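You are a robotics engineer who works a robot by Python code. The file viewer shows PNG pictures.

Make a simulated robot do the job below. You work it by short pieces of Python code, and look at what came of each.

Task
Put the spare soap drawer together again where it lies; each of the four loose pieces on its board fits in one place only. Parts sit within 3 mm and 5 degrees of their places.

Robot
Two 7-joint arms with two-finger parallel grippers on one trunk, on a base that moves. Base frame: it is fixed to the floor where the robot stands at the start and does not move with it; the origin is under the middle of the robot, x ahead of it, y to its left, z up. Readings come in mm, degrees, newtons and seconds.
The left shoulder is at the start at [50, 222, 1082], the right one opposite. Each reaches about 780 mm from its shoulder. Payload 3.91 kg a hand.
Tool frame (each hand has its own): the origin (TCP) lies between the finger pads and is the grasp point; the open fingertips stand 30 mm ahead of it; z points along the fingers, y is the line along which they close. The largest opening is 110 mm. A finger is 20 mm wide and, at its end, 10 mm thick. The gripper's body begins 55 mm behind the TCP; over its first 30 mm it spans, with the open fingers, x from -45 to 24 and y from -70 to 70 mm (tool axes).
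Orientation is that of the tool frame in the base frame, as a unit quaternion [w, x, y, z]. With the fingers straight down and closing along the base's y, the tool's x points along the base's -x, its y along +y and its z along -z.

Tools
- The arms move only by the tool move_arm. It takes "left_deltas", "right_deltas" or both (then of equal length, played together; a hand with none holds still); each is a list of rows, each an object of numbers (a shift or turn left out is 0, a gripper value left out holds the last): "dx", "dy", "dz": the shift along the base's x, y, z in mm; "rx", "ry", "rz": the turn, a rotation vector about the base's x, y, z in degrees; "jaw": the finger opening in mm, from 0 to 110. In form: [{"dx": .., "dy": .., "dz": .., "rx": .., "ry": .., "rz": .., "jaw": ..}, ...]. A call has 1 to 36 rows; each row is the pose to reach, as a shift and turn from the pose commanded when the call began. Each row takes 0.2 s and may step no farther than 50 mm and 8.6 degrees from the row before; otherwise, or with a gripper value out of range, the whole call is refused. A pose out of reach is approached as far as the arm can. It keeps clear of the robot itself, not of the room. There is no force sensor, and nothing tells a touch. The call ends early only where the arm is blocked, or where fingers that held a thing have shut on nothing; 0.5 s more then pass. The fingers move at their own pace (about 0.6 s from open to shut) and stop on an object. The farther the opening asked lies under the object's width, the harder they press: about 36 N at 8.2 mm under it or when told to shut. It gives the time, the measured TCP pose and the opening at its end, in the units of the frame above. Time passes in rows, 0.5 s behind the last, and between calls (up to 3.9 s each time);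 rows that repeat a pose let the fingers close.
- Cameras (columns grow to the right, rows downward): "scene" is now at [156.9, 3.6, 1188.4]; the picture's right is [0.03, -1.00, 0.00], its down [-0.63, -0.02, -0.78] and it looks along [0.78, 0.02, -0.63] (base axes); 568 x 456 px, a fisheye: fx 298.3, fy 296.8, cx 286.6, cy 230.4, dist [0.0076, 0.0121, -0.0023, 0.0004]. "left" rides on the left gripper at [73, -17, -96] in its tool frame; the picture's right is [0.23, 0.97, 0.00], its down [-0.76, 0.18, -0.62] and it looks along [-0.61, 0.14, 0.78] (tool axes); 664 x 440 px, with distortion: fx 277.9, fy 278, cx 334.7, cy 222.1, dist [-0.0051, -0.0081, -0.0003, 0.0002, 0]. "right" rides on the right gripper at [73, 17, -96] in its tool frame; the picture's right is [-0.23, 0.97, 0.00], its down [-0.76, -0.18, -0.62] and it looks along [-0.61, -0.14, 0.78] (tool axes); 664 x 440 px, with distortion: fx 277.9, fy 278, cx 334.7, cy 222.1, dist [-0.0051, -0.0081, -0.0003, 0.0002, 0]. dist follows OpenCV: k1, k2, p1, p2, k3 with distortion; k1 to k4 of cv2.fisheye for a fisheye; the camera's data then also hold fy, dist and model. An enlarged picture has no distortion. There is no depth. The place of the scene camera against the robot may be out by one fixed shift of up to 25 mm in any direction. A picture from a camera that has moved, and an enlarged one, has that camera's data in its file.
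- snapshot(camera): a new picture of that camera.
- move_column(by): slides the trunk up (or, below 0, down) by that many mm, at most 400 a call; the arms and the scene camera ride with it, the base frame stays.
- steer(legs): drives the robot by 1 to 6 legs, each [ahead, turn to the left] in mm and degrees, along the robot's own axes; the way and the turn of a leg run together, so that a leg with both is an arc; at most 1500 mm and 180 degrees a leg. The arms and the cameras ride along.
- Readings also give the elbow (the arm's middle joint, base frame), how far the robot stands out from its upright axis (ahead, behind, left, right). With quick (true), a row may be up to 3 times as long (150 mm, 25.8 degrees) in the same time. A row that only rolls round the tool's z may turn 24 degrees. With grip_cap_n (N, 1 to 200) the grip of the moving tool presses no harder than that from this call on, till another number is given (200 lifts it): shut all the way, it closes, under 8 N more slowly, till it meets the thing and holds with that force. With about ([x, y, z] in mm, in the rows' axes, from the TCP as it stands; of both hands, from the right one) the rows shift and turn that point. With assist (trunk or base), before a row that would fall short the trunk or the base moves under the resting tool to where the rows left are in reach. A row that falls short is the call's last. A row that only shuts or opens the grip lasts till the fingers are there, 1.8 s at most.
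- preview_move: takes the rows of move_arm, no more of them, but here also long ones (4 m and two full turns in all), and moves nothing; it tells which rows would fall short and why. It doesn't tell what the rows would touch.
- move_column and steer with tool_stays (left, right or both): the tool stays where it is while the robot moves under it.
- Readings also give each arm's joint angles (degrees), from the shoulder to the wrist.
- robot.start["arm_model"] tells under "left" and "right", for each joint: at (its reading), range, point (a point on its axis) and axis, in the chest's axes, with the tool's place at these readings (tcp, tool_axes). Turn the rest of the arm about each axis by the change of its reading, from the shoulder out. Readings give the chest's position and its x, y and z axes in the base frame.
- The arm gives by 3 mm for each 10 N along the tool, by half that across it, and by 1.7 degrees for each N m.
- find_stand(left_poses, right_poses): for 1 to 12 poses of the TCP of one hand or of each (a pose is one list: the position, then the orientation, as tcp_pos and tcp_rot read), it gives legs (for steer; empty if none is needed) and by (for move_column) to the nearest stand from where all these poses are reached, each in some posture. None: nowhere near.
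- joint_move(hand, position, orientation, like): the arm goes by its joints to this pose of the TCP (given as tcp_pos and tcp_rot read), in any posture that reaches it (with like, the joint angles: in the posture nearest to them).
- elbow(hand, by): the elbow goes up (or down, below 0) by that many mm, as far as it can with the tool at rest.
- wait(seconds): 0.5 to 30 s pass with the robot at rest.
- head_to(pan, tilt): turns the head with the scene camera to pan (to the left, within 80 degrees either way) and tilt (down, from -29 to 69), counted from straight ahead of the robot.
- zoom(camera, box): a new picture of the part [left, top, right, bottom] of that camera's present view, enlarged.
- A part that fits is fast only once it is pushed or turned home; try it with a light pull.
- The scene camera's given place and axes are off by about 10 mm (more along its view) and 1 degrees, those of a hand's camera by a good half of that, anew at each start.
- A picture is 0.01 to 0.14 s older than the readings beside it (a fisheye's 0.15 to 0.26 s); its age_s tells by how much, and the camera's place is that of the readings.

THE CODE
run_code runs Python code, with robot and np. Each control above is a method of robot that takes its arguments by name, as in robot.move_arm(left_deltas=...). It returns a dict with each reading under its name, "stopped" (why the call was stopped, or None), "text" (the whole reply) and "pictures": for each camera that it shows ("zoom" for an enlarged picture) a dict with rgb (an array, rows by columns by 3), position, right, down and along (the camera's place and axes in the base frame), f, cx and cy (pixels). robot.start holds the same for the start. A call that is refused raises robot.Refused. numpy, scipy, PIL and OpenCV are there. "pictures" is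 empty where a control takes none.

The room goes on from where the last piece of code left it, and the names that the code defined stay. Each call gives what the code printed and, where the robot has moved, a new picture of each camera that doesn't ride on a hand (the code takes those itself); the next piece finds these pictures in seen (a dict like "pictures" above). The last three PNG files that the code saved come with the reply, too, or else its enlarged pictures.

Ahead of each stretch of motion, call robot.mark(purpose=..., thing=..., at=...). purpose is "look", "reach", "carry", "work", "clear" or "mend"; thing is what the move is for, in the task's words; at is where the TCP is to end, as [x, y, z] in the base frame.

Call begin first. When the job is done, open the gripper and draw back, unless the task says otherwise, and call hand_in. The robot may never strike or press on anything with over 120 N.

Request:
begin()

```text
The code runs in /workdir/runs/start0.
t: 0.0
left_tcp_pos: [508.1, 271.0, 1091.4]
left_tcp_rot: [0.0, -0.001, 1.0, 0.0]
left_width: 110.1
left_joint angles: [109.2, 40.0, -82.4, 70.4, -82.1, 113.5, -146.9]
left_elbow: [274.8, 399.3, 1165.5]
right_tcp_pos: [375.5, -148.4, 1134.5]
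right_tcp_rot: [-0.001, 0.0, 1.0, -0.001]
right_width: 109.9
right_joint angles: [115.1, 36.6, -74.8, 98.6, -63.1, 115.2, -109.1]
right_elbow: [276.6, -384.5, 1193.3]
trunk travel left (down, up): [-324.0, 158.0]
robot x, y, heading: [-3.1, -0.3, 0.0]
stands out: [555.0, 293.0, 463.0, 451.0]
chest position: [-0.6, 0.4, 1082.5]
chest axes: [[1.0, 0.0, 0.0], [0.0, 1.0, 0.0], [0.0, 0.0, 1.0]]
head pan, tilt: [1.8, 38.8]
at 0 s; pictures: scene
```

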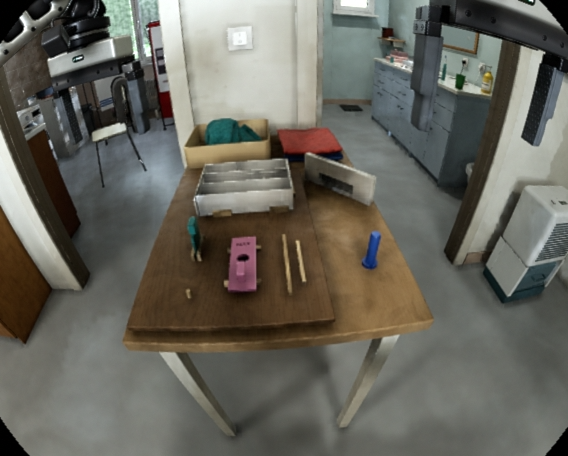

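```python
print(robot.start.keys())
p=robot.start['pictures']['scene']
print({k:v for k,v in p.items() if k!='rgb'})
r=robot.zoom(camera='scene',box=[150,130,420,346])
print(r['text'])
r=robot.zoom(camera='scene',box=[185,140,305,230])
r=robot.zoom(camera='scene',box=[285,135,395,220])
print(robot.start['arm_model'])
```

```text
dict_keys(['stopped', 'text', 't', 'left_tcp_pos', 'left_tcp_rot', 'left_width', 'left_joint angles', 'left_elbow', 'right_tcp_pos', 'right_tcp_rot', 'right_width', 'right_joint angles', 'right_elbow', 'trunk travel left (down, up)', 'robot x, y, heading', 'stands out', 'chest position', 'chest axes', 'head pan, tilt', 'pictures', 'arm_model'])
{'position': array([ 156.9,    3.6, 1188.4]), 'right': array([ 0.0308, -0.9995,  0.    ]), 'down': array([-0.6267, -0.0193, -0.7791]), 'along': array([ 0.7787,  0.024 , -0.627 ]), 'f': 298.3, 'cx': 286.6, 'cy': 230.4, 'fy': 296.8, 'dist': array([ 0.0076,  0.0121, -0.0023,  0.0004]), 'model': 'fisheye', 'age_s': 0.215}
1.86 times; it has an f, cx and cy of its own
{'left': {'at': [109.16, 40.03, -82.42, 70.44, -82.1, 113.51, -146.88], 'range': [[-66.0, 170.0], [-23.0, 147.0], [-147.0, 147.0], [2.0, 144.0], [-164.0, 164.0], [-115.0, 115.0], [-172.0, 172.0]], 'point': [[50.0, 157.8, 0.0], [50.0, 222.2, 0.0], [114.6, 279.7, 22.4], [276.4, 398.5, 81.5], [357.2, 369.6, 120.7], [507.7, 271.7, 198.8], [507.7, 271.7, 143.8]], 'axis': [[0.0, -1.0, 0.0], [-0.3283, 0.0, 0.9446], [-0.7233, -0.6432, -0.2514], [0.4055, -0.101, -0.9085], [-0.7689, 0.4999, -0.3987], [0.5455, 0.8381, -0.001], [0.0008, 0.0007, 1.0]], 'slides': [False, False, False, False, False, False, False], 'tcp': [507.6, 271.6, 8.8], 'tool_axes': [[-1.0, -0.0011, 0.0008], [-0.0011, 1.0, -0.0007], [-0.0008, -0.0007, -1.0]]}, 'right': {'at': [115.07, 36.57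, -74.79, 98.62, -63.14, 115.16, -109.07], 'range': [[-66.0, 170.0], [-23.0, 147.0], [-147.0, 147.0], [2.0, 144.0], [-164.0, 164.0], [-115.0, 115.0], [-172.0, 172.0]], 'point': [[50.0, -157.8, 0.0], [50.0, -222.2, 0.0], [114.9, -275.4, 30.4], [274.7, -384.1, 110.9], [317.6, -314.7, 158.2], [375.6, -147.1, 241.4], [375.5, -147.2, 186.4]], 'axis': [[0.0, -1.0, 0.0], [0.4237, 0.0, -0.9058], [0.7274, -0.5959, 0.3403], [-0.5504, -0.2107, 0.8079], [0.296, 0.8555, 0.4248], [-0.9451, 0.3268, 0.0005], [-0.0006, -0.0002, -1.0]], 'slides': [False, False, False, False, False, False, False], 'tcp': [375.4, -147.2, 51.4], 'tool_axes': [[-1.0, 0.0001, 0.0006], [0.0001, 1.0, -0.0002], [-0.0006, -0.0002, -1.0]]}}
at 0 s; pictures: 002_zoom.png, 003_zoom.png, 004_zoom.png
```

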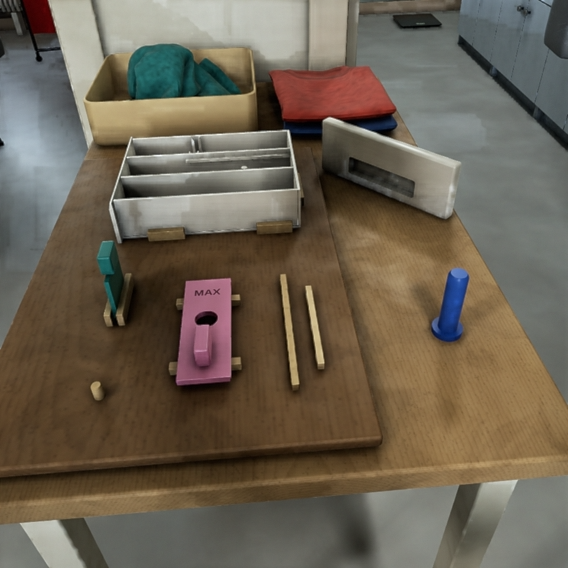

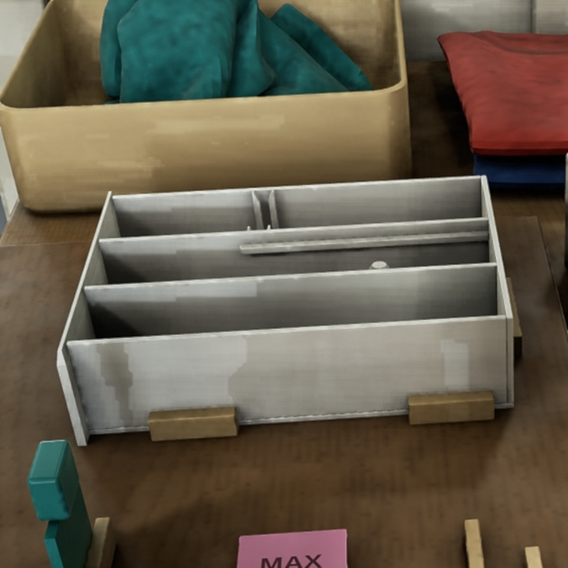

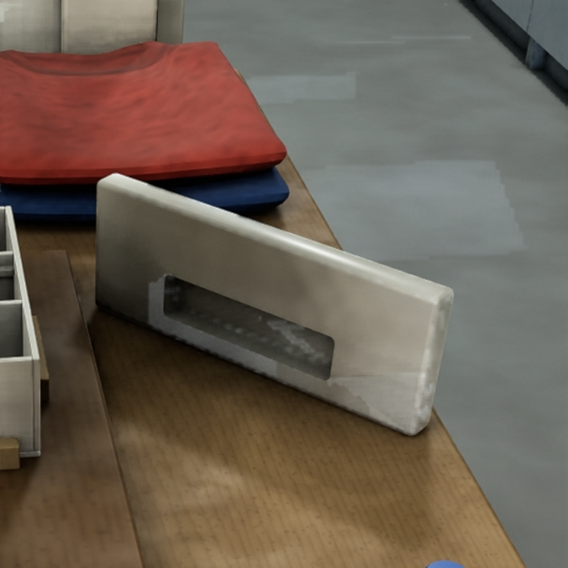

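```python
from PIL import Image
import cv2
def save(p,name,scale=1):
    im=Image.fromarray(p['rgb'])
    if scale!=1: im=im.resize((int(im.width*scale),int(im.height*scale)),Image.LANCZOS)
    im.save(name)
def info(p): return {k:v for k,v in p.items() if k!='rgb'}
S0=robot.start['pictures']['scene']
L0=robot.snapshot(camera='left')['pictures']['left']
R0=robot.snapshot(camera='right')['pictures']['right']
print(info(L0));print(info(R0))
save(L0,'l0.png',1.5);save(R0,'r0.png',1.5)
```

```text
{'position': array([ 435.3,  254.3, 1186.5]), 'right': array([-0.2275,  0.9738, -0.002 ]), 'down': array([0.7619, 0.1792, 0.6225]), 'along': array([ 0.6065,  0.1402, -0.7826]), 'f': 277.9, 'cx': 334.7, 'cy': 222.1, 'fy': 278.0, 'dist': array([-0.0051, -0.0081, -0.0003,  0.0002,  0.    ]), 'model': 'radial', 'age_s': 0.096}
{'position': array([ 303.8, -130.3, 1227.6]), 'right': array([2.266e-01, 9.740e-01, 3.000e-04]), 'down': array([ 0.7617, -0.1774,  0.6232]), 'along': array([ 0.607 , -0.1409, -0.7821]), 'f': 277.9, 'cx': 334.7, 'cy': 222.1, 'fy': 278.0, 'dist': array([-0.0051, -0.0081, -0.0003,  0.0002,  0.    ]), 'model': 'radial', 'age_s': 0.096}
at 0 s; pictures: l0.png, r0.png
```

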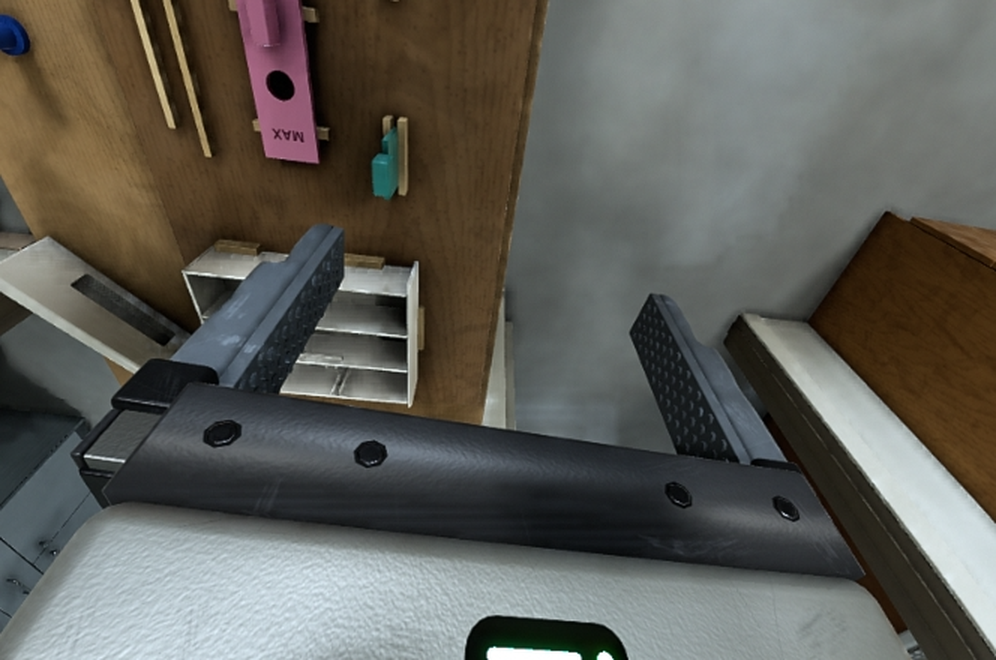

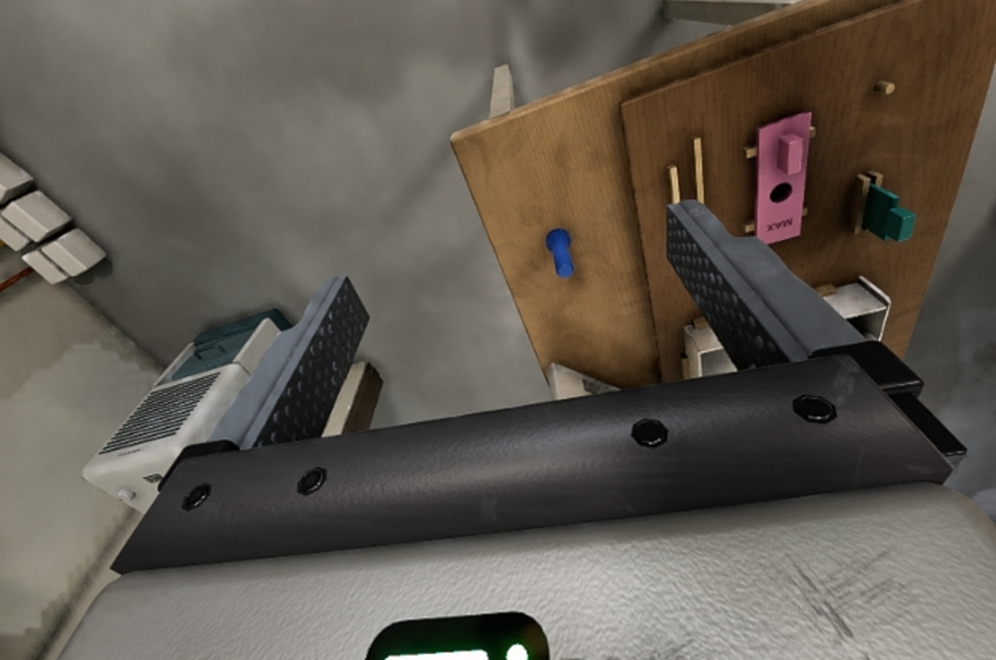

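```python
def ray(p,u,v):
    f=p['f'];fy=p.get('fy',f)
    K=np.array([[f,0,p['cx']],[0,fy,p['cy']],[0,0,1.]])
    pt=np.array([[[u,v]]],float)
    d=p.get('dist',None)
    if d is None or p.get('model') is None:
        x=(u-p['cx'])/f;y=(v-p['cy'])/fy
    elif p['model']=='fisheye':
        x,y=cv2.fisheye.undistortPoints(pt,K,np.array(d,float))[0,0]
    else:
        x,y=cv2.undistortPoints(pt,K,np.array(d,float))[0,0]
    r=x*np.array(p['right'])+y*np.array(p['down'])+np.array(p['along'])
    return np.array(p['position'],float),r/np.linalg.norm(r)
def proj(p,P):
    P=np.atleast_2d(np.array(P,float))-p['position']
    c=np.stack([P@p['right'],P@p['down'],P@p['along']],1)
    f=p['f'];fy=p.get('fy',f)
    K=np.array([[f,0,p['cx']],[0,fy,p['cy']],[0,0,1.]])
    d=p.get('dist',None)
    if d is None or p.get('model') is None:
        return np.stack([f*c[:,0]/c[:,2]+p['cx'],fy*c[:,1]/c[:,2]+p['cy']],1)
    if p['model']=='fisheye':
        return cv2.fisheye.projectPoints(c[None],np.zeros(3),np.zeros(3),K,np.array(d,float))[0][0]
    return cv2.projectPoints(c,np.zeros(3),np.zeros(3),K,np.array(d,float))[0][:,0]
def tri(*obs):
    A=np.zeros((3,3));b=np.zeros(3);rs=[]
    for p,u,v in obs:
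        o,d=ray(p,u,v);M=np.eye(3)-np.outer(d,d);A+=M;b+=M@o;rs.append((o,M))
    X=np.linalg.solve(A,b)
    return X.round(1),[round(float(np.linalg.norm(M@(X-o))),1) for o,M in rs]
def onz(p,u,v,z):
    o,d=ray(p,u,v);return (o+d*(z-o[2])/d[2]).round(1)
def Z(cam,box): return robot.zoom(camera=cam,box=box)['pictures']['zoom']
Za=Z('scene',[170,200,270,300])
Zb=Z('scene',[345,220,400,275])
Zc=Z('scene',[265,225,345,305])
print(info(Za))
```

```text
{'position': array([ 156.9,    3.6, 1188.4]), 'right': array([ 0.0308, -0.9995,  0.    ]), 'down': array([-0.6267, -0.0193, -0.7791]), 'along': array([ 0.7787,  0.024 , -0.627 ]), 'f': 1561.8, 'cx': 655.0, 'cy': 171.8, 'age_s': 0.215}
at 0 s; pictures: 007_zoom.png, 008_zoom.png, 009_zoom.png
```

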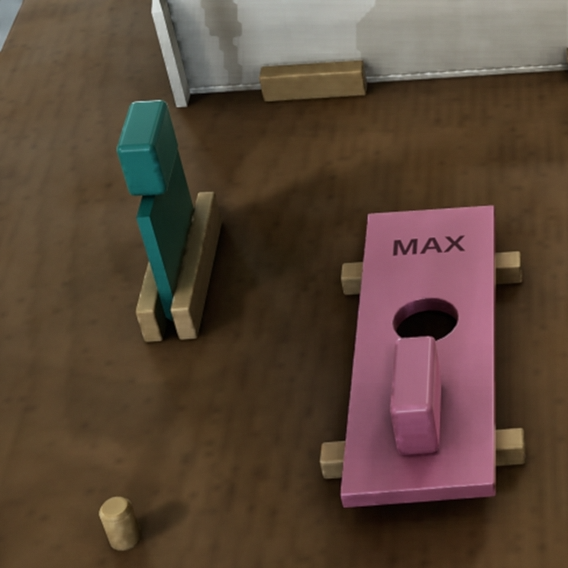

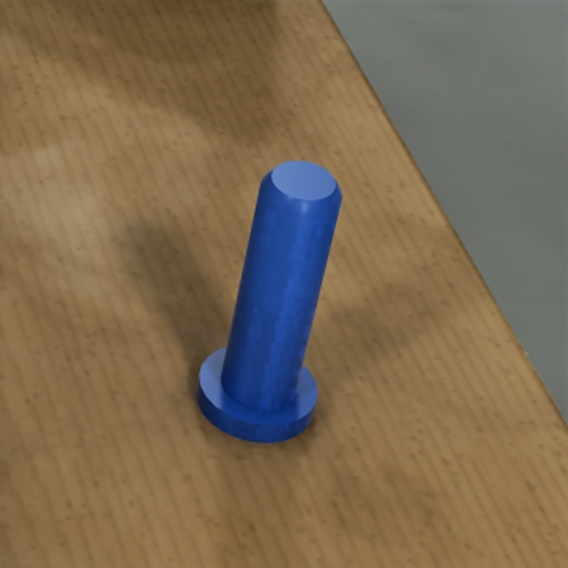

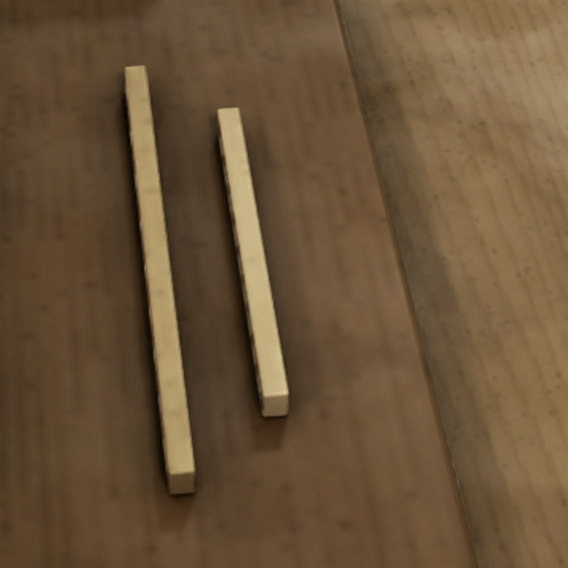

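```python
ZL1=Z('left',[170,160,310,280])
ZL2=Z('left',[130,0,310,140])
ZR1=Z('right',[470,50,630,180])
print(info(ZL1),ZL1['rgb'].shape)
```

```text
{'position': array([ 435.3,  254.3, 1186.5]), 'right': array([-0.2275,  0.9738, -0.002 ]), 'down': array([0.7619, 0.1792, 0.6225]), 'along': array([ 0.6065,  0.1402, -0.7826]), 'f': 1016.9, 'cx': 679.5, 'cy': 227.8, 'age_s': 0.096} (441, 664, 3)
at 0 s; pictures: 010_zoom.png, 011_zoom.png, 012_zoom.png
```

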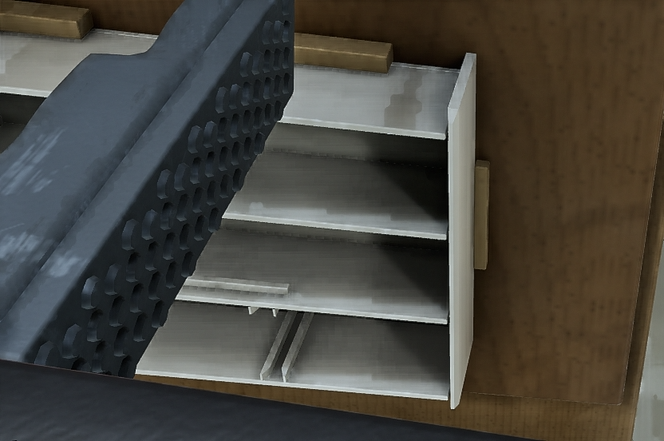

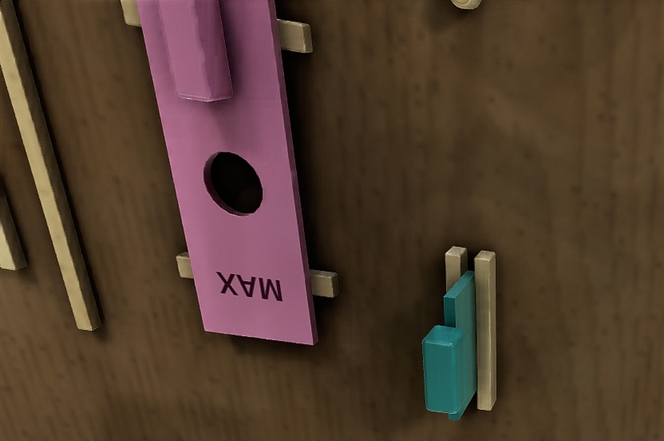

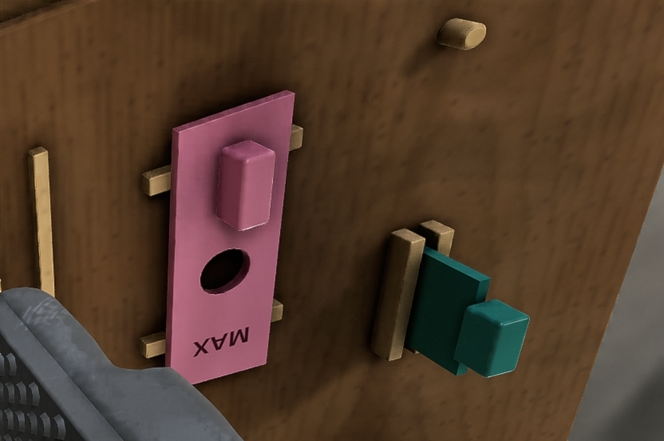

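```python
print('cover FL',tri((Za,368,213),(ZL2,312,344),(ZR1,267,363)), tri((ZL2,312,344),(ZR1,267,363)))
print('cover FR',tri((Za,494,206),(ZL2,204,331)))
print('cover NL',tri((Za,341,493),(ZR1,295,93)))
print('cover NR',tri((Za,495,483),(ZR1,177,131)))
print('hole',tri((Za,426,320),(ZL2,233,183),(ZR1,225,271)),tri((ZL2,233,183),(ZR1,225,271)))
print('teal top',tri((Za,142,125),(ZL2,438,376),(ZR1,500,340)),tri((ZL2,438,376),(ZR1,500,340)))
print('peg top',tri((Za,115,508),(ZR1,473,36)))
Zd=Z('scene',[228,150,300,205])
Ze=Z('scene',[185,155,255,225])
ZL3=Z('left',[0,145,150,255])
```

```text
cover FL (array([567. , 125. , 830.2]), [9.7, 5.9, 10.4]) (array([566.2, 129.8, 825.8]), [6.6, 6.6])
cover FR (array([583.2,  78.5, 822.6]), [5.5, 5.5])
cover NL (array([426.3,  96.1, 858.8]), [0.1, 0.1])
cover NR (array([429.3,  54.9, 861. ]), [0.0, 0.0])
hole (array([516. ,  97.9, 828.2]), [10.2, 6.0, 10.3]) (array([514.8, 102.9, 823.6]), [6.3, 6.3])
teal top (array([548.1, 186.6, 880.4]), [8.5, 6.0, 11.5]) (array([547.8, 190.8, 873.9]), [7.7, 7.7])
peg top (array([422.8, 156.9, 854.2]), [0.4, 0.4])
at 0 s; pictures: 013_zoom.png, 014_zoom.png, 015_zoom.png
```

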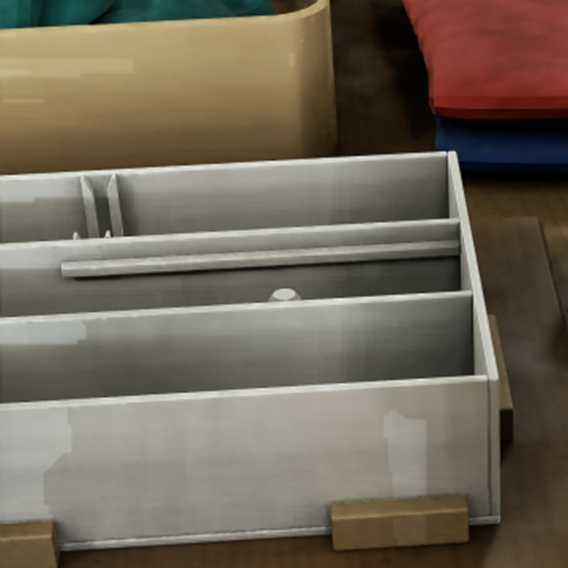

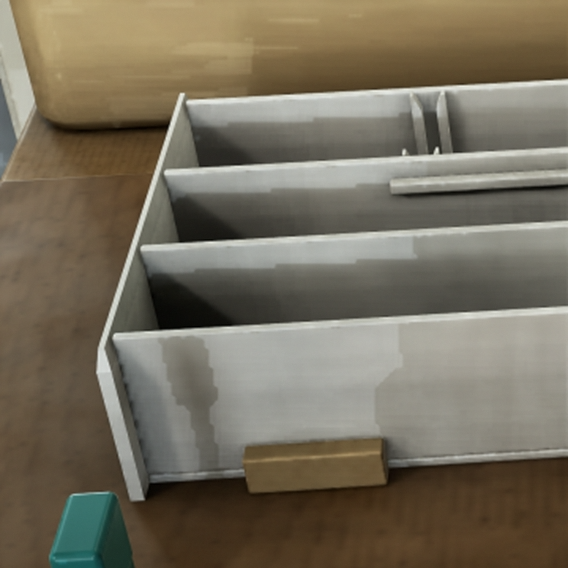

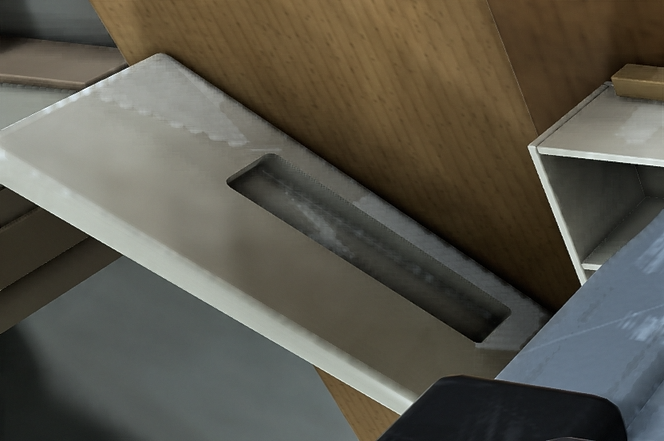

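```python
ZR2=Z('right',[285,50,485,200])
ZR3=Z('right',[345,195,495,285])
ZR4=Z('right',[520,165,630,245])
```

```text
at 0 s; pictures: 016_zoom.png, 017_zoom.png, 018_zoom.png
```

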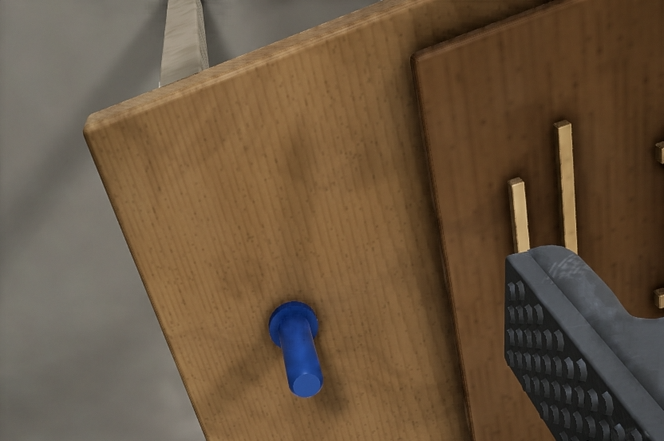

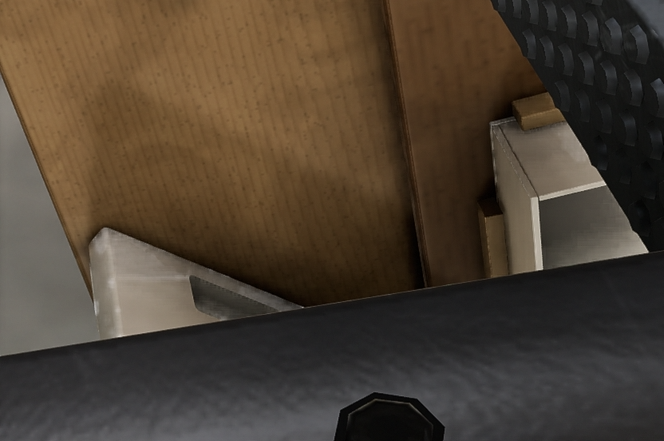

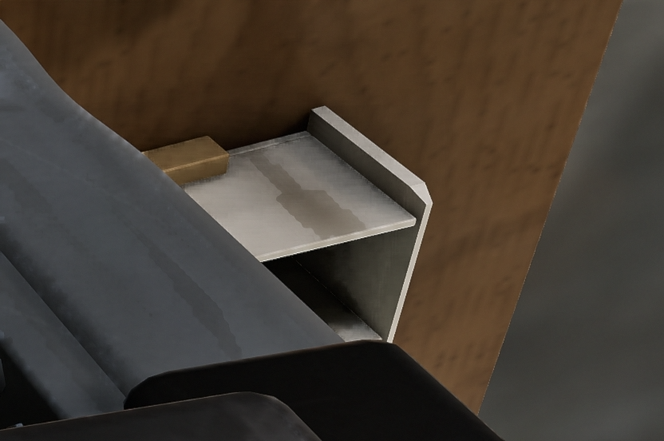

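```python
ZL4=Z('left',[0,0,160,110])
Zf=Z('scene',[295,140,385,215])
Zg=Z('scene',[300,260,450,360])
```

```text
at 0 s; pictures: 019_zoom.png, 020_zoom.png, 021_zoom.png
```

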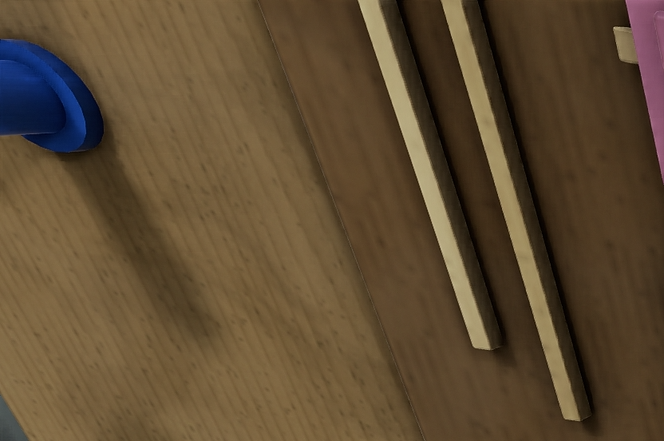

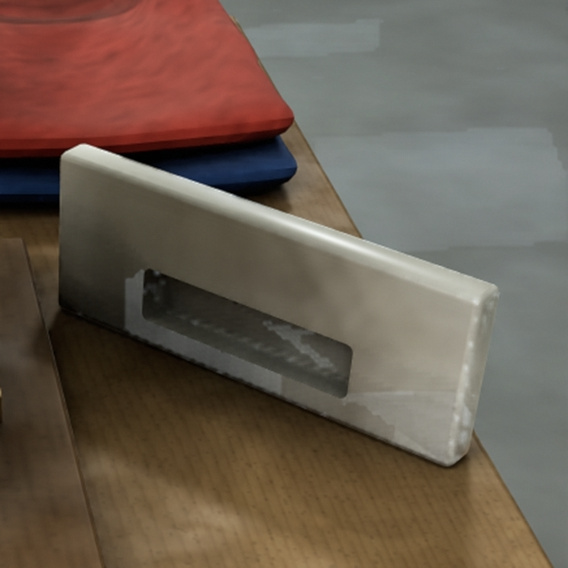

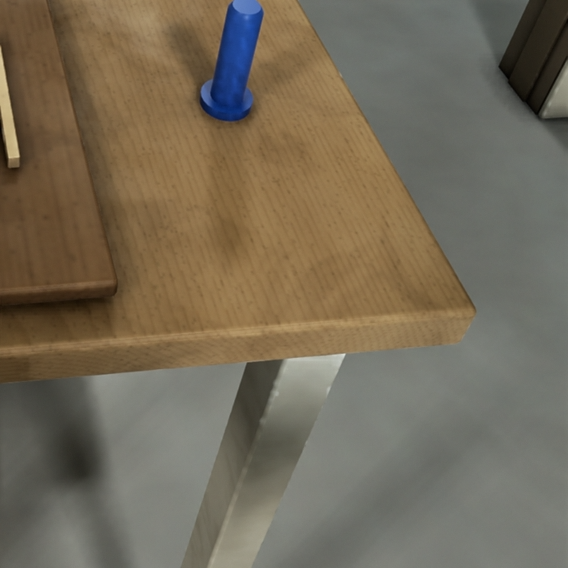

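```python
from scipy.optimize import least_squares
from scipy.spatial.transform import Rotation as Rot
for p in [S0,Za,Zb,Zc,Zd,Ze,Zf,Zg]: p['cam']='scene'
for p in [L0,ZL1,ZL2,ZL3,ZL4]: p['cam']='left'
for p in [R0,ZR1,ZR2,ZR3,ZR4]: p['cam']='right'
CAL={'scene':np.zeros(6),'left':np.zeros(6),'right':np.zeros(6)}
def cor(p,cal=None):
    c=(cal or CAL)[p['cam']]
    Rm=np.stack([p['right'],p['down'],p['along']],1)
    q=dict(p);q['position']=p['position']+Rm@c[:3]
    R2=Rm@Rot.from_rotvec(np.radians(c[3:])).as_matrix()
    q['right'],q['down'],q['along']=R2.T
    return q
OBS={
'cFL':[(Za,368,213),(ZL2,312,344),(ZR1,267,363)],
'cFR':[(Za,494,206),(ZL2,204,331)],
'cNL':[(Za,341,493),(ZR1,295,93)],
'cNR':[(Za,495,483),(ZR1,177,131)],
'hole':[(Za,426,320),(ZL2,233,183),(ZR1,225,271)],
'teal':[(Za,142,125),(ZL2,438,376),(ZR1,506,346)],
'peg':[(Za,115,508),(ZR1,473,36)],
'tube':[(Zb,303,180),(ZR2,307,385)],
'lrN':[(Zc,181,474),(ZR2,564,126)],
'lrF':[(Zc,135,66),(ZL4,572,420),(ZL2,84,330)],
'srN':[(Zc,275,396),(ZR2,517,183)],
'srF':[(Zc,228,108),(ZL4,482,349)],
'dNLt':[(Ze,114,337),(ZL1,446,136),(ZR4,415,220)],
'dNRt':[(Zd,498,378),(ZL3,528,146),(ZR3,531,197)],
'dNRb':[(Zd,500,524),(ZR3,490,122),(ZL3,607,81)],
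'pNb':[(Ze,131,501),(ZR4,325,106),(ZL1,476,54)],
'w1L':[(Ze,141,248),(ZL1,447,238)],
'w2L':[(Ze,165,172),(ZL1,448,322)],
'w3L':[(Ze,186,101),(ZL1,448,397)],
'rTR':[(Zf,353,346),(ZL3,225,182)],
'rBR':[(Zf,347,399),(ZL3,270,151),(ZR3,189,274)],
'rTL':[(Zf,144,266),(ZL3,479,345)],
'rBL':[(Zf,142,318),(ZL3,513,312)],
}
HOR=[['cFL','cFR','cNL','cNR','hole'],['lrN','lrF','srN','srF'],['dNLt','dNRt','w1L','w2L','w3L'],['dNRb','pNb'],['rTR','rTL'],['rBR','rBL']]
VER=[['dNRt','dNRb'],['rTR','rBR'],['rTL','rBL']]
SIG={'scene':[14,14,18,.8,.8,.8],'left':[4,4,6,.45,.45,.45],'right':[4,4,6,.45,.45,.45]}
def BA(OBS,HOR,VER,verbose=True):
    names=list(OBS);cams=['scene','left','right']
    x0=np.concatenate([CAL[c] for c in cams]+[tri(*[(cor(p),u,v) for p,u,v in OBS[n]])[0] for n in names])
    def un(x): return {c:x[6*i:6*i+6] for i,c in enumerate(cams)},{n:x[18+3*i:21+3*i] for i,n in enumerate(names)}
    def res(x):
        cal,P=un(x);r=[];cache={}
        for c in cams: r+=list(cal[c]/SIG[c])
        for n in names:
            for p,u,v in OBS[n]:
                if id(p) not in cache: cache[id(p)]=cor(p,cal)
                r+=list((proj(cache[id(p)],P[n])[0]-[u,v])/1.5)
        for g in HOR:
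            z=np.array([P[n][2] for n in g]);r+=list((z-z.mean())/.3)
        for a,b in VER: r+=list((P[a]-P[b])[:2]/.5)
        return np.array(r)
    s=least_squares(res,x0,loss='soft_l1')
    cal,P=un(s.x);sd=np.sqrt(np.diag(np.linalg.inv(s.jac.T@s.jac)));cs,Ps=un(sd)
    if verbose:
        print('cost',s.cost)
        for c in cams: print(c,cal[c].round(2),cs[c].round(2))
        for n in names: print(n,P[n].round(1),Ps[n].round(1),[ (proj(cor(p,cal),P[n])[0]-[u,v]).round(1).tolist() for p,u,v in OBS[n]])
    return cal,P
np.set_printoptions(suppress=True,linewidth=160)
cal,P=BA(OBS,HOR,VER)
```

```text
cost 9.175246524423258
scene [-8.36 13.09 13.08 -0.04 -0.47  1.19] [3.5  4.79 4.69 0.26 0.35 0.25]
left [ 0.62 -1.93 -2.05  0.51  0.48 -0.02] [3.9  4.02 4.97 0.4  0.4  0.3 ]
right [-0.26  3.33  0.73 -0.22 -0.37  0.24] [3.95 4.29 4.57 0.33 0.34 0.3 ]
cFL [568.3 128.9 821.4] [6.3 3.7 8. ] [[0.1, 0.1], [0.7, 0.1], [-0.6, -0.2]]
cFR [573.   85.7 821.2] [6.3 3.5 8. ] [[-0.4, -1.4], [-0.3, -0.7]]
cNL [445.2 116.1 821.4] [4.9 3.4 8. ] [[-0.6, 0.3], [-0.7, 0.4]]
cNR [449.1  72.3 821.3] [4.9 3.2 8. ] [[-0.1, 0.3], [0.0, 0.3]]
hole [515.8 101.6 821.3] [5.6 3.4 8. ] [[-0.7, -0.2], [-0.8, 0.1], [-0.1, -0.2]]
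teal [549.8 190.6 873.9] [5.8 4.  7.2] [[0.6, 0.1], [0.2, -0.1], [0.4, 0.2]]
peg [440.  179.7 820.6] [5. 4. 8.] [[0.1, 0.1], [0.2, 0.1]]
tube [ 530.  -120.2  862.7] [6.1 4.4 7.9] [[0.0, 0.0], [0.0, 0.0]]
lrN [446.9  20.4 814.6] [4.9 3.3 8.2] [[0.2, -0.4], [0.3, -0.6]]
lrF [586.8  34.8 814.6] [6.6 3.5 8.2] [[0.4, -0.0], [-0.1, 0.0], [0.8, -0.2]]
srN [469.3  -0.7 814.6] [5.2 3.3 8.2] [[0.3, -0.0], [0.7, -0.0]]
srF [569.2   9.6 814.6] [6.4 3.5 8.2] [[0.1, 0.1], [0.1, 0.1]]
dNLt [660.3 217.6 856.5] [7.6 4.6 7.7] [[-0.3, 0.2], [-0.8, 0.2], [0.2, 0.1]]
dNRt [680.1  17.9 856.6] [7.8 3.8 7.7] [[0.2, 1.2], [-0.1, 0.2], [0.2, 0.5]]
dNRb [680.   17.9 806.6] [7.9 3.8 8.4] [[-0.5, -0.3], [-0.6, -0.4], [-0.1, 0.2]]
pNb [650.7 220.9 806.6] [7.6 4.7 8.4] [[0.2, -0.3], [-0.1, -0.3], [0.3, 0.0]]
w1L [710.3 223.  856.5] [8.5 4.8 7.7] [[-0.2, -0.4], [-0.2, -0.3]]
w2L [758.2 227.9 856.5] [9.4 5.1 7.7] [[-0.3, -0.3], [-0.4, -0.2]]
w3L [807.3 233.  856.6] [10.4  5.3  7.7] [[0.3, 0.8], [0.3, 0.6]]
rTR [ 745.7 -120.   827.5] [9.3 5.1 8.4] [[-0.3, 0.5], [-1.7, 0.3]]
rBR [ 745.6 -120.3  804.2] [9.4 5.1 8.8] [[-0.7, 0.1], [0.3, 0.3], [-0.1, 0.1]]
rTL [811.6 -45.  827.7] [10.5  4.7  8.4] [[1.0, 0.1], [0.9, -0.2]]
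rBL [811.6 -45.1 804.2] [10.5  4.7  8.8] [[0.3, -1.4], [0.5, -0.9]]
at 0 s; pictures: none, as the robot has not moved
```

```python
CAL=cal
def T(*obs): return tri(*[(cor(p),u,v) for p,u,v in obs])
def OZ(p,u,v,z): return onz(cor(p),u,v,z)
print('ledge end top', T((Ze,391,182),(ZL1,289,291)))
print('slot far ribs top', T((Ze,411,94),(ZL1,284,381)),T((Ze,446,91),(ZL1,262,378)))
print('slot near ribs', OZ(Ze,404,148,856),OZ(Ze,438,147,856))
print('plate far top',T((Ze,181,93),(ZL1,453,408)))
print('table corner',T((Zg,474,309),(ZR2,86,128)),'board corner',T((Zg,115,284),(ZR2,413,57)))
print('tube flange', T((Zb,258,385),(ZR2,295,330)))
for z in (835,840,845,850): print('post',OZ(Zd,284,294,z))
print('panel bottom R',T((Zf,450,466),(ZL3,160,53),(ZR3,106,227)))
for z in (860,865,870,875): print('panel top',OZ(Zf,62,157,z),OZ(Zf,82,144,z),OZ(Zf,478,303,z),OZ(Zf,499,287,z))
print('table near left',OZ(S0,124,341,795),'legs',OZ(S0,232,436,0),OZ(S0,343,428,0))
print('basket',OZ(S0,188,168,795),OZ(S0,268,163,795), 'shirts',OZ(Zf,280,190,795),OZ(Zf,10,205,795))
print('cover knob',T((Za,399,339),(ZL2,208,101),(ZR1,270,220)),T((Za,435,337),(ZL2,177,97),(ZR1,240,231)),T((Za,391,410),(ZR1,275,153)),T((Za,434,408),(ZR1,245,163)))
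```

```text
ledge end top (array([762.2, 157.5, 849.9]), [0.2, 0.2])
slot far ribs top (array([812.7, 157.9, 856.6]), [0.6, 0.6]) (array([815.1, 147. , 855.6]), [0.3, 0.3])
slot near ribs [773.8 154.3 856. ] [774.3 143.4 856. ]
plate far top (array([813.4, 236. , 857. ]), [0.2, 0.2])
table corner (array([ 399.3, -204.5,  794.9]), [0.4, 0.4]) board corner (array([403.4, -45.3, 805. ]), [0.8, 0.8])
tube flange (array([ 531.5, -120.3,  796.8]), [0.7, 0.7])
post [769.9  88.2 835. ]
post [760.8  87.1 840. ]
post [751.7  85.9 845. ]
post [742.6  84.8 850. ]
panel bottom R (array([ 715.1, -155.6,  793.7]), [0.6, 0.4, 0.5])
panel top [846.6 -11.2 860. ] [859.3 -19.9 860. ] [ 720.1 -156.6  860. ] [ 731.8 -166.6  860. ]
panel top [835.5 -10.8 865. ] [848.  -19.4 865. ] [ 711.  -153.9  865. ] [ 722.5 -163.7  865. ]
panel top [824.4 -10.4 870. ] [836.7 -18.9 870. ] [ 702.  -151.2  870. ] [ 713.3 -160.8  870. ]
panel top [813.3 -10.  875. ] [825.4 -18.4 875. ] [ 692.9 -148.4  875. ] [ 704.1 -158.   875. ]
table near left [351.3 275.4 795. ] legs [387.8 245.4   0. ] [ 427.9 -167.1    0. ]
basket [919.6 330.1 795. ] [933.5  92.2 795. ] shirts [ 950.7 -120.5  795. ] [937.1  10.3 795. ]
cover knob (array([487.7, 104.1, 841. ]), [0.8, 0.6, 0.9]) (array([489.6,  93.6, 840. ]), [0.7, 0.2, 0.5]) (array([459.8, 101.6, 840.4]), [0.2, 0.2]) (array([460.3,  89.6, 841.3]), [0.8, 0.8])
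at 0 s; pictures: none, as the robot has not moved
```

```python
R_DOWN=np.diag([-1.,1,-1])
def Rz(a): return Rot.from_euler('z',a,degrees=True).as_matrix()
def Ry(a): return Rot.from_euler('y',a,degrees=True).as_matrix()
def Rx(a): return Rot.from_euler('x',a,degrees=True).as_matrix()
def ori(yaw,tilt=0): return Rz(yaw)@Ry(-tilt)@R_DOWN   # tilt>0: fingers point ahead
def quat(R):
    q=Rot.from_matrix(R).as_quat();return [float(q[3]),float(q[0]),float(q[1]),float(q[2])]
def q2R(q): return Rot.from_quat([q[1],q[2],q[3],q[0]]).as_matrix()
def pose(p,R): return [float(a) for a in p]+quat(R)
def fs(**k):
    try: print(robot.find_stand(**k)['text'])
    except Exception as e: print('ERR',e)
for x in (600,650,700,750,790):
    print(x);fs(left_poses=[pose([x,150,890],ori(5.7))])
for t in (15,30,45):
    print('tilt',t);fs(left_poses=[pose([790,150,890],ori(5.7,t))])
print(OZ(S0,85,290,0),OZ(S0,450,262,0),OZ(S0,22,342,0),OZ(S0,505,302,0))
```

```text
600
legs: [[150.0, 0.0]]
by: 0.0
650
legs: [[150.0, 0.0]]
by: 0.0
700
legs: [[150.0, 0.0], [0.0, -15.0]]
by: 0.0
750
legs: [[150.0, 0.0], [0.0, -30.0]]
by: 0.0
790
legs: [[150.0, 0.0], [0.0, -30.0]]
by: 0.0
tilt 15
legs: [[150.0, 0.0], [0.0, -30.0]]
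by: 0.0
tilt 30
legs: [[150.0, 0.0], [0.0, -15.0]]
by: 0.0
tilt 45
legs: [[150.0, 0.0]]
by: 0.0
[1050.5 1245.6    0. ] [1305.5 -909.8    0. ] [ 621.5 1516.9    0. ] [  971.2 -1154.4     0. ]
at 0 s; pictures: scene
```

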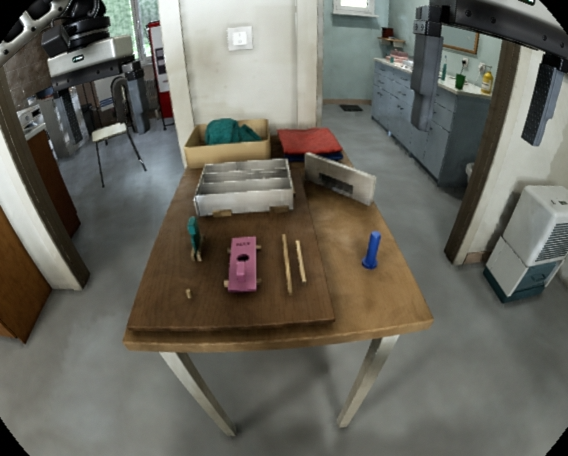

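```python
KEY={'div pick':([550,190,880],5.7),'div put':([794,150,880],5.7),'tube pick':([530,-120,865],-20),'tube put':([747,85,885],5.7),
'cov pick':([474,97,852],5.7),'cov put':([743,126,890],-84.3),'pan pick':([783,-88,870],48.7),'pan put':([732,238,895],5.7),'pan hi':([783,-88,980],48.7),'div hi':([794,150,970],5.7),'cov hi':([474,97,950],5.7)}
fs(left_poses=[pose(p,ori(y)) for p,y in KEY.values()])
for x in (850,900,1000): print(x);fs(left_poses=[pose([x,100,890],ori(5.7))])
fs(right_poses=[pose([747,85,885],ori(5.7)),pose([530,-120,865],ori(5.7))])
fs(right_poses=[pose([747,85,885],ori(5.7))],left_poses=[pose([794,150,880],ori(5.7))])
AM=robot.start['arm_model']
def fk(hand,q,pts=False):
    m=AM[hand];R=np.eye(3);t=np.zeros(3);J=[]
    for i in range(7):
        a=np.array(m['axis'][i]);a=a/np.linalg.norm(a);p=np.array(m['point'][i])
        J.append(R@p+t)
        Ri=Rot.from_rotvec(a*np.radians(q[i]-m['at'][i])).as_matrix()
        t=t+R@(p-Ri@p);R=R@Ri
    out=(R@np.array(m['tcp'])+t,R@np.array(m['tool_axes']).T)
    return out+(J,) if pts else out
def ik(hand,p,R,q0=None):
    m=AM[hand];lo,hi=np.array(m['range']).T;q0=np.clip(np.array(m['at'] if q0 is None else q0,float),lo+1,hi-1)
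    mid=(lo+hi)/2;hw=(hi-lo)/2
    def r(q):
        a,B=fk(hand,q);return np.concatenate([a-p,Rot.from_matrix(B@R.T).as_rotvec()*200,1.0*((q-mid)/hw)**3])
    s=least_squares(r,q0,bounds=(lo,hi));return s.x,np.linalg.norm(s.fun[:6])
for bx,by,hd,cz in [(150,0,-30,1082),(120,0,-35,1082),(120,0,-35,1130)]:
    print(bx,by,hd,cz)
    for n,(p,y) in KEY.items():
        pc=Rz(-hd)@(np.array(p)-[bx,by,cz]);q,e=ik('left',pc,Rz(-hd)@ori(y));print('  ',n,q.round(0),round(e,1),(Rz(hd)@fk('left',q,True)[2][3]+[bx,by,cz]).round(0))
```

```text
legs: [[0.0, -33.7], [811.2, 0.0], [0.0, 33.7]]
by: -200.0
850
legs: [[150.0, 0.0], [0.0, -60.0]]
by: 0.0
900
legs: [[0.0, -33.7], [811.2, 0.0], [0.0, 33.7]]
by: 0.0
1000
legs: [[0.0, -33.7], [811.2, 0.0], [0.0, 33.7]]
by: 0.0
legs: [[0.0, 45.0], [106.1, 0.0], [0.0, 15.0]]
by: 0.0
legs: [[0.0, 45.0], [848.5, 0.0], [0.0, -105.0]]
by: 0.0
150 0 -30 1082
   div pick [  25.  112.  -38.  138.  -85.   67. -109.] 0.0 [ 421.  424. 1179.]
   div put [  91.   65.  -94.   75.  -89.   87. -134.] 0.0 [ 561.  320. 1084.]
   tube pick [  96.   31. -103.  111.  -88.   79.  -91.] 0.0 [ 601.  155. 1108.]
   tube put [  93.   62.  -96.   88.  -88.   87. -119.] 0.0 [ 566.  310. 1089.]
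   cov pick [ 44.  74. -53. 144. -99.  96. -78.] 22.8 [ 511.  373. 1020.]
   cov put [ 131.   60. -147.  111.  -98.   66. -172.] 92.1 [ 544.  320. 1173.]
   pan pick [ 91.  27. -98.  53. -85.  85. -77.] 0.0 [ 601.  135. 1085.]
   pan put [  79.   85.  -77.   93.  -91.   92. -136.] 0.0 [ 492.  399. 1077.]
   pan hi [ 105.   25. -103.   49.  -76.   94.  -79.] 0.0 [ 593.  128. 1147.]
   div hi [ 107.   63. -101.   72.  -84.   97. -135.] 0.0 [ 560.  315. 1124.]
   cov hi [ 76.  75. -58. 144. -73. 105. -73.] 19.8 [ 528.  364. 1070.]
120 0 -35 1082
   div pick [  37.  115.  -52.  134.  -84.   68. -114.] 0.0 [ 401.  412. 1178.]
   div put [  90.   68.  -92.   69.  -89.   88. -139.] 0.0 [ 548.  301. 1081.]
   tube pick [  95.   40. -102.  111.  -89.   81.  -95.] 0.0 [ 586.  160. 1100.]
   tube put [  92.   67.  -94.   83.  -89.   88. -123.] 0.0 [ 550.  296. 1085.]
   cov pick [ 37.  86. -48. 144. -98.  87. -83.] 15.4 [ 483.  378. 1064.]
   cov put [ 132.   67. -147.  109. -101.   70. -172.] 102.8 [ 530.  312. 1154.]
   pan pick [ 91.  33. -97.  48. -85.  85. -81.] 0.0 [ 585.  121. 1082.]
   pan put [  64.   88.  -63.   87.  -91.   91. -141.] 0.0 [ 481.  381. 1079.]
   pan hi [ 104.   30. -103.   44.  -78.   95.  -83.] 0.0 [ 578.  113. 1142.]
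   div hi [ 107.   67. -100.   67.  -86.   98. -140.] 0.0 [ 548.  295. 1119.]
   cov hi [ 69.  86. -51. 144. -74. 102. -80.] 12.4 [ 489.  374. 1081.]
120 0 -35 1130
   div pick [  25.  112.  -52.  133.  -92.   58. -110.] 0.0 [ 426.  401. 1222.]
   div put [  81.   67.  -89.   68.  -91.   82. -139.] 0.0 [ 549.  297. 1110.]
   tube pick [  87.   39. -101.  109.  -96.   79.  -94.] 0.0 [ 586.  157. 1114.]
   tube put [  83.   67.  -91.   82.  -92.   83. -123.] 0.0 [ 551.  294. 1113.]
   cov pick [  27.   85.  -51.  144. -112.   80.  -80.] 4.6 [ 482.  378. 1099.]
   cov put [ 123.   66. -147.  106. -105.   63. -172.] 94.6 [ 539.  305. 1188.]
   pan pick [ 84.  31. -94.  46. -88.  81. -82.] 0.0 [ 583.  116. 1103.]
   pan put [  55.   88.  -62.   87.  -91.   83. -141.] 0.0 [ 483.  379. 1121.]
   pan hi [  98.   32. -100.   48.  -81.   90.  -81.] 0.0 [ 583.  120. 1165.]
   div hi [  98.   68.  -96.   69.  -88.   93. -139.] 0.0 [ 548.  300. 1146.]
   cov hi [ 51.  87. -48. 144. -85.  95. -83.] 18.1 [ 485.  378. 1121.]
at 0 s; pictures: scene
```

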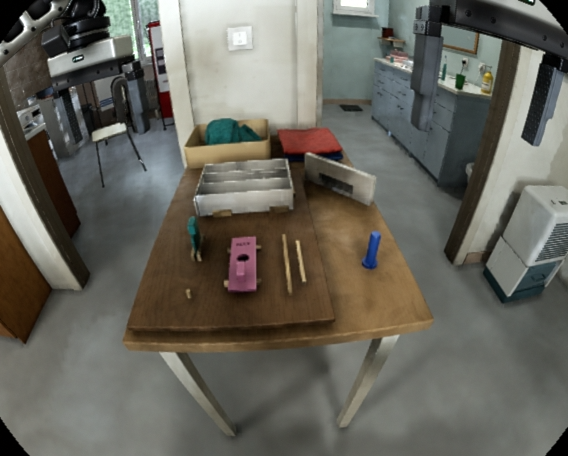

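```python
KEY['cov pick']=([474,97,852],185.7);KEY['cov hi']=([474,97,930],185.7);KEY['cov put']=([743,126,890],95.7)
for bx,by,hd,cz in [(124,-33,-30,1082),(124,-33,-30,1170),(125,-30,-27,1150),(125,-30,-27,1180)]:
    print(bx,by,hd,cz)
    for n,(p,y) in KEY.items():
        pc=Rz(-hd)@(np.array(p)-[bx,by,cz]);q,e=ik('left',pc,Rz(-hd)@ori(y),[80,60,-80,90,-90,85,-110+y]);print('  ',n,q.round(0),round(e,1),(Rz(hd)@fk('left',q,True)[2][3]+[bx,by,cz]).round(0))
FL1=Z('left',[150,135,280,225]);FL2=Z('left',[380,180,510,270])
for p in (FL1,FL2): p['cam']='left'
```

```text
124 -33 -30 1082
   div pick [  32.  113.  -47.  131.  -83.   68. -119.] 0.0 [ 381.  398. 1177.]
   div put [  91.   63.  -94.   65.  -88.   87. -143.] 0.0 [ 538.  282. 1083.]
   tube pick [  96.   39. -102.  112.  -89.   81.  -97.] 0.0 [ 575.  161. 1102.]
   tube put [  93.   64.  -95.   81.  -88.   87. -127.] 0.0 [ 537.  283. 1087.]
   cov pick [ 36.  88. -47. 144. -98.  86.  91.] 11.7 [ 450.  378. 1069.]
   cov put [ 92.  70. -93.  83. -89.  89. -41.] 0.0 [ 520.  309. 1085.]
   pan pick [ 91.  29. -97.  48. -85.  85. -83.] 0.0 [ 576.  112. 1082.]
   pan put [  82.   83.  -80.   83.  -91.   92. -145.] 0.0 [ 471.  362. 1078.]
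   pan hi [ 104.   27. -103.   44.  -77.   95.  -86.] 0.0 [ 569.  104. 1143.]
   div hi [ 106.   62. -101.   62.  -85.   97. -144.] 0.0 [ 537.  277. 1123.]
   cov hi [ 60.  88. -48. 144. -79.  98.  92.] 12.0 [ 452.  377. 1081.]
124 -33 -30 1170
   div pick [   9.  107.  -43.  128.  -97.   53. -112.] 0.0 [ 425.  383. 1245.]
   div put [  76.   61.  -88.   61.  -91.   78. -144.] 0.0 [ 540.  273. 1132.]
   tube pick [  81.   38. -101.  108. -103.   77.  -97.] 0.0 [ 573.  156. 1126.]
   tube put [  78.   62.  -90.   78.  -94.   78. -128.] 0.0 [ 539.  276. 1136.]
   cov pick [  32.   83.  -65.  140. -120.   74.   95.] 0.0 [ 455.  371. 1130.]
   cov put [ 75.  68. -87.  80. -94.  79. -42.] 0.0 [ 522.  303. 1138.]
   pan pick [ 80.  26. -93.  41. -91.  78. -86.] 0.0 [ 570.   98. 1119.]
   pan put [  63.   81.  -75.   80.  -92.   78. -145.] 0.0 [ 476.  357. 1146.]
   pan hi [ 93.  30. -98.  48. -83.  87. -83.] 0.0 [ 576.  112. 1183.]
   div hi [  91.   64.  -94.   65.  -88.   88. -143.] 0.0 [ 538.  282. 1171.]
   cov hi [  34.   88.  -47.  144. -101.   84.   92.] 10.1 [ 450.  378. 1155.]
125 -30 -27 1150
   div pick [   3.  105.  -30.  128.  -94.   59. -113.] 0.0 [ 415.  397. 1219.]
   div put [  81.   56.  -91.   59.  -90.   80. -144.] 0.0 [ 538.  274. 1120.]
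   tube pick [  85.   33. -102.  106.  -99.   77.  -98.] 0.0 [ 567.  158. 1123.]
   tube put [  82.   57.  -93.   76.  -92.   80. -128.] 0.0 [ 537.  277. 1125.]
   cov pick [  48.   80.  -75.  141. -115.   79.   95.] 0.0 [ 452.  378. 1106.]
   cov put [ 81.  63. -91.  79. -92.  81. -41.] 0.0 [ 521.  305. 1126.]
   pan pick [ 82.  20. -93.  35. -90.  80. -89.] 0.0 [ 560.   90. 1108.]
   pan put [  74.   77.  -83.   80.  -92.   81. -145.] 0.0 [ 475.  362. 1129.]
   pan hi [ 95.  22. -98.  40. -82.  89. -87.] 0.0 [ 565.  101. 1171.]
   div hi [  95.   58.  -96.   62.  -87.   89. -144.] 0.0 [ 536.  280. 1163.]
   cov hi [ 51.  82. -58. 144. -97.  90.  93.] 5.7 [ 450.  382. 1121.]
125 -30 -27 1180
   div pick [  -2.  100.  -29.  126. -100.   59. -111.] 0.0 [ 421.  399. 1221.]
   div put [  76.   55.  -89.   56.  -91.   77. -145.] 0.0 [ 539.  268. 1135.]
   tube pick [  80.   32. -102.  104. -103.   76.  -99.] 0.0 [ 564.  156. 1131.]
   tube put [  78.   56.  -91.   74.  -94.   77. -128.] 0.0 [ 537.  272. 1141.]
   cov pick [  42.   78.  -75.  137. -121.   76.   95.] 0.0 [ 453.  374. 1121.]
   cov put [ 76.  62. -89.  77. -94.  78. -42.] 0.0 [ 522.  301. 1142.]
   pan pick [ 78.  17. -91.  30. -92.  78. -91.] 0.0 [ 555.   78. 1121.]
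   pan put [  69.   76.  -81.   78.  -93.   77. -145.] 0.0 [ 477.  358. 1149.]
   pan hi [ 91.  22. -97.  41. -84.  87. -86.] 0.0 [ 565.  101. 1184.]
   div hi [  90.   58.  -94.   61.  -88.   86. -144.] 0.0 [ 537.  280. 1178.]
   cov hi [  53.   82.  -69.  144. -105.   85.   94.] 1.1 [ 449.  382. 1151.]
at 0 s; pictures: 038_zoom.png, 039_zoom.png
```

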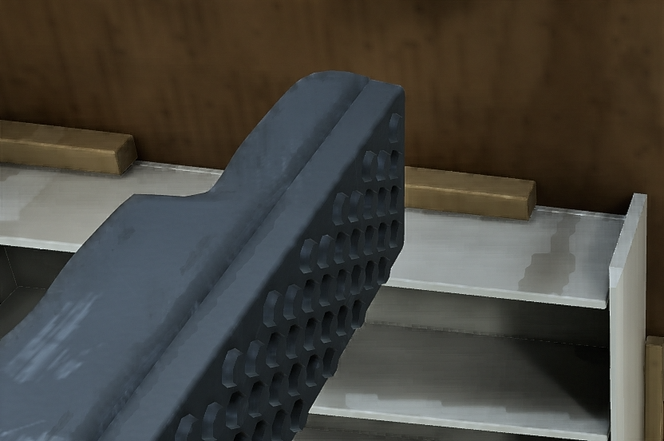

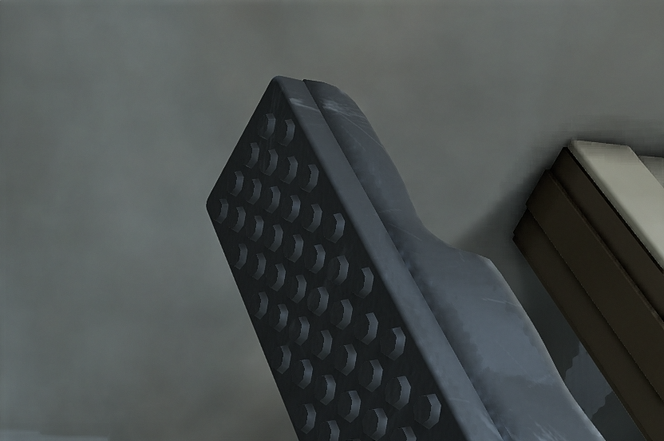

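```python
st=robot.start
tp=np.array(st['left_tcp_pos']);tR=q2R(st['left_tcp_rot'])
print('cam in tool',tR.T@(L0['position']-tp),[ (tR.T@L0[k]).round(4) for k in('right','down','along')])
for lab,f in (('nominal',lambda p:p),('cal',cor)):
    print(lab)
    for p,y,uv in [(FL1,-55,(404,87)),(FL1,-55,(403,247)),(FL2,55,(275,74)),(FL2,55,(205,206))]:
        o,d=ray(f(p),*uv);o=tR.T@(o-tp);d=tR.T@d
        print((o+d*(y-o[1])/d[1]).round(1),(o+d*(30-o[2])/d[2]).round(1))
r=robot.snapshot(camera='left');print(r.keys(),r['text'])
```

```text
cam in tool [ 72.83325437 -16.55436675 -95.1       ] [array([0.2256, 0.9743, 0.002 ]), array([-0.7623,  0.1777, -0.6225]), array([-0.6068,  0.139 ,  0.7826])]
nominal
[  2.8 -55.   35.9] [  5.9 -53.3  30. ]
[-16.4 -55.   35.3] [-12.8 -53.4  30. ]
[ 3.8 55.  33.7] [ 5.7 52.9 30. ]
[-15.6  55.   33.5] [-13.2  53.1  30. ]
cal
[  5.1 -55.   39.6] [ 10.1 -52.3  30. ]
[-14.8 -55.   39.4] [ -8.5 -52.3  30. ]
[ 9.1 55.  32.1] [10.2 53.8 30. ]
[-9.8 55.  31.9] [-8.5 53.9 30. ]
dict_keys(['stopped', 'text', 'taken', 'pictures']) taken
at 0 s; pictures: none, as the robot has not moved
```

```python
FR1=Z('right',[160,170,290,260]);FR2=Z('right',[410,120,540,210])
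for p in (FR1,FR2): p['cam']='right'
```

```text
at 0 s; pictures: 041_zoom.png, 042_zoom.png
```

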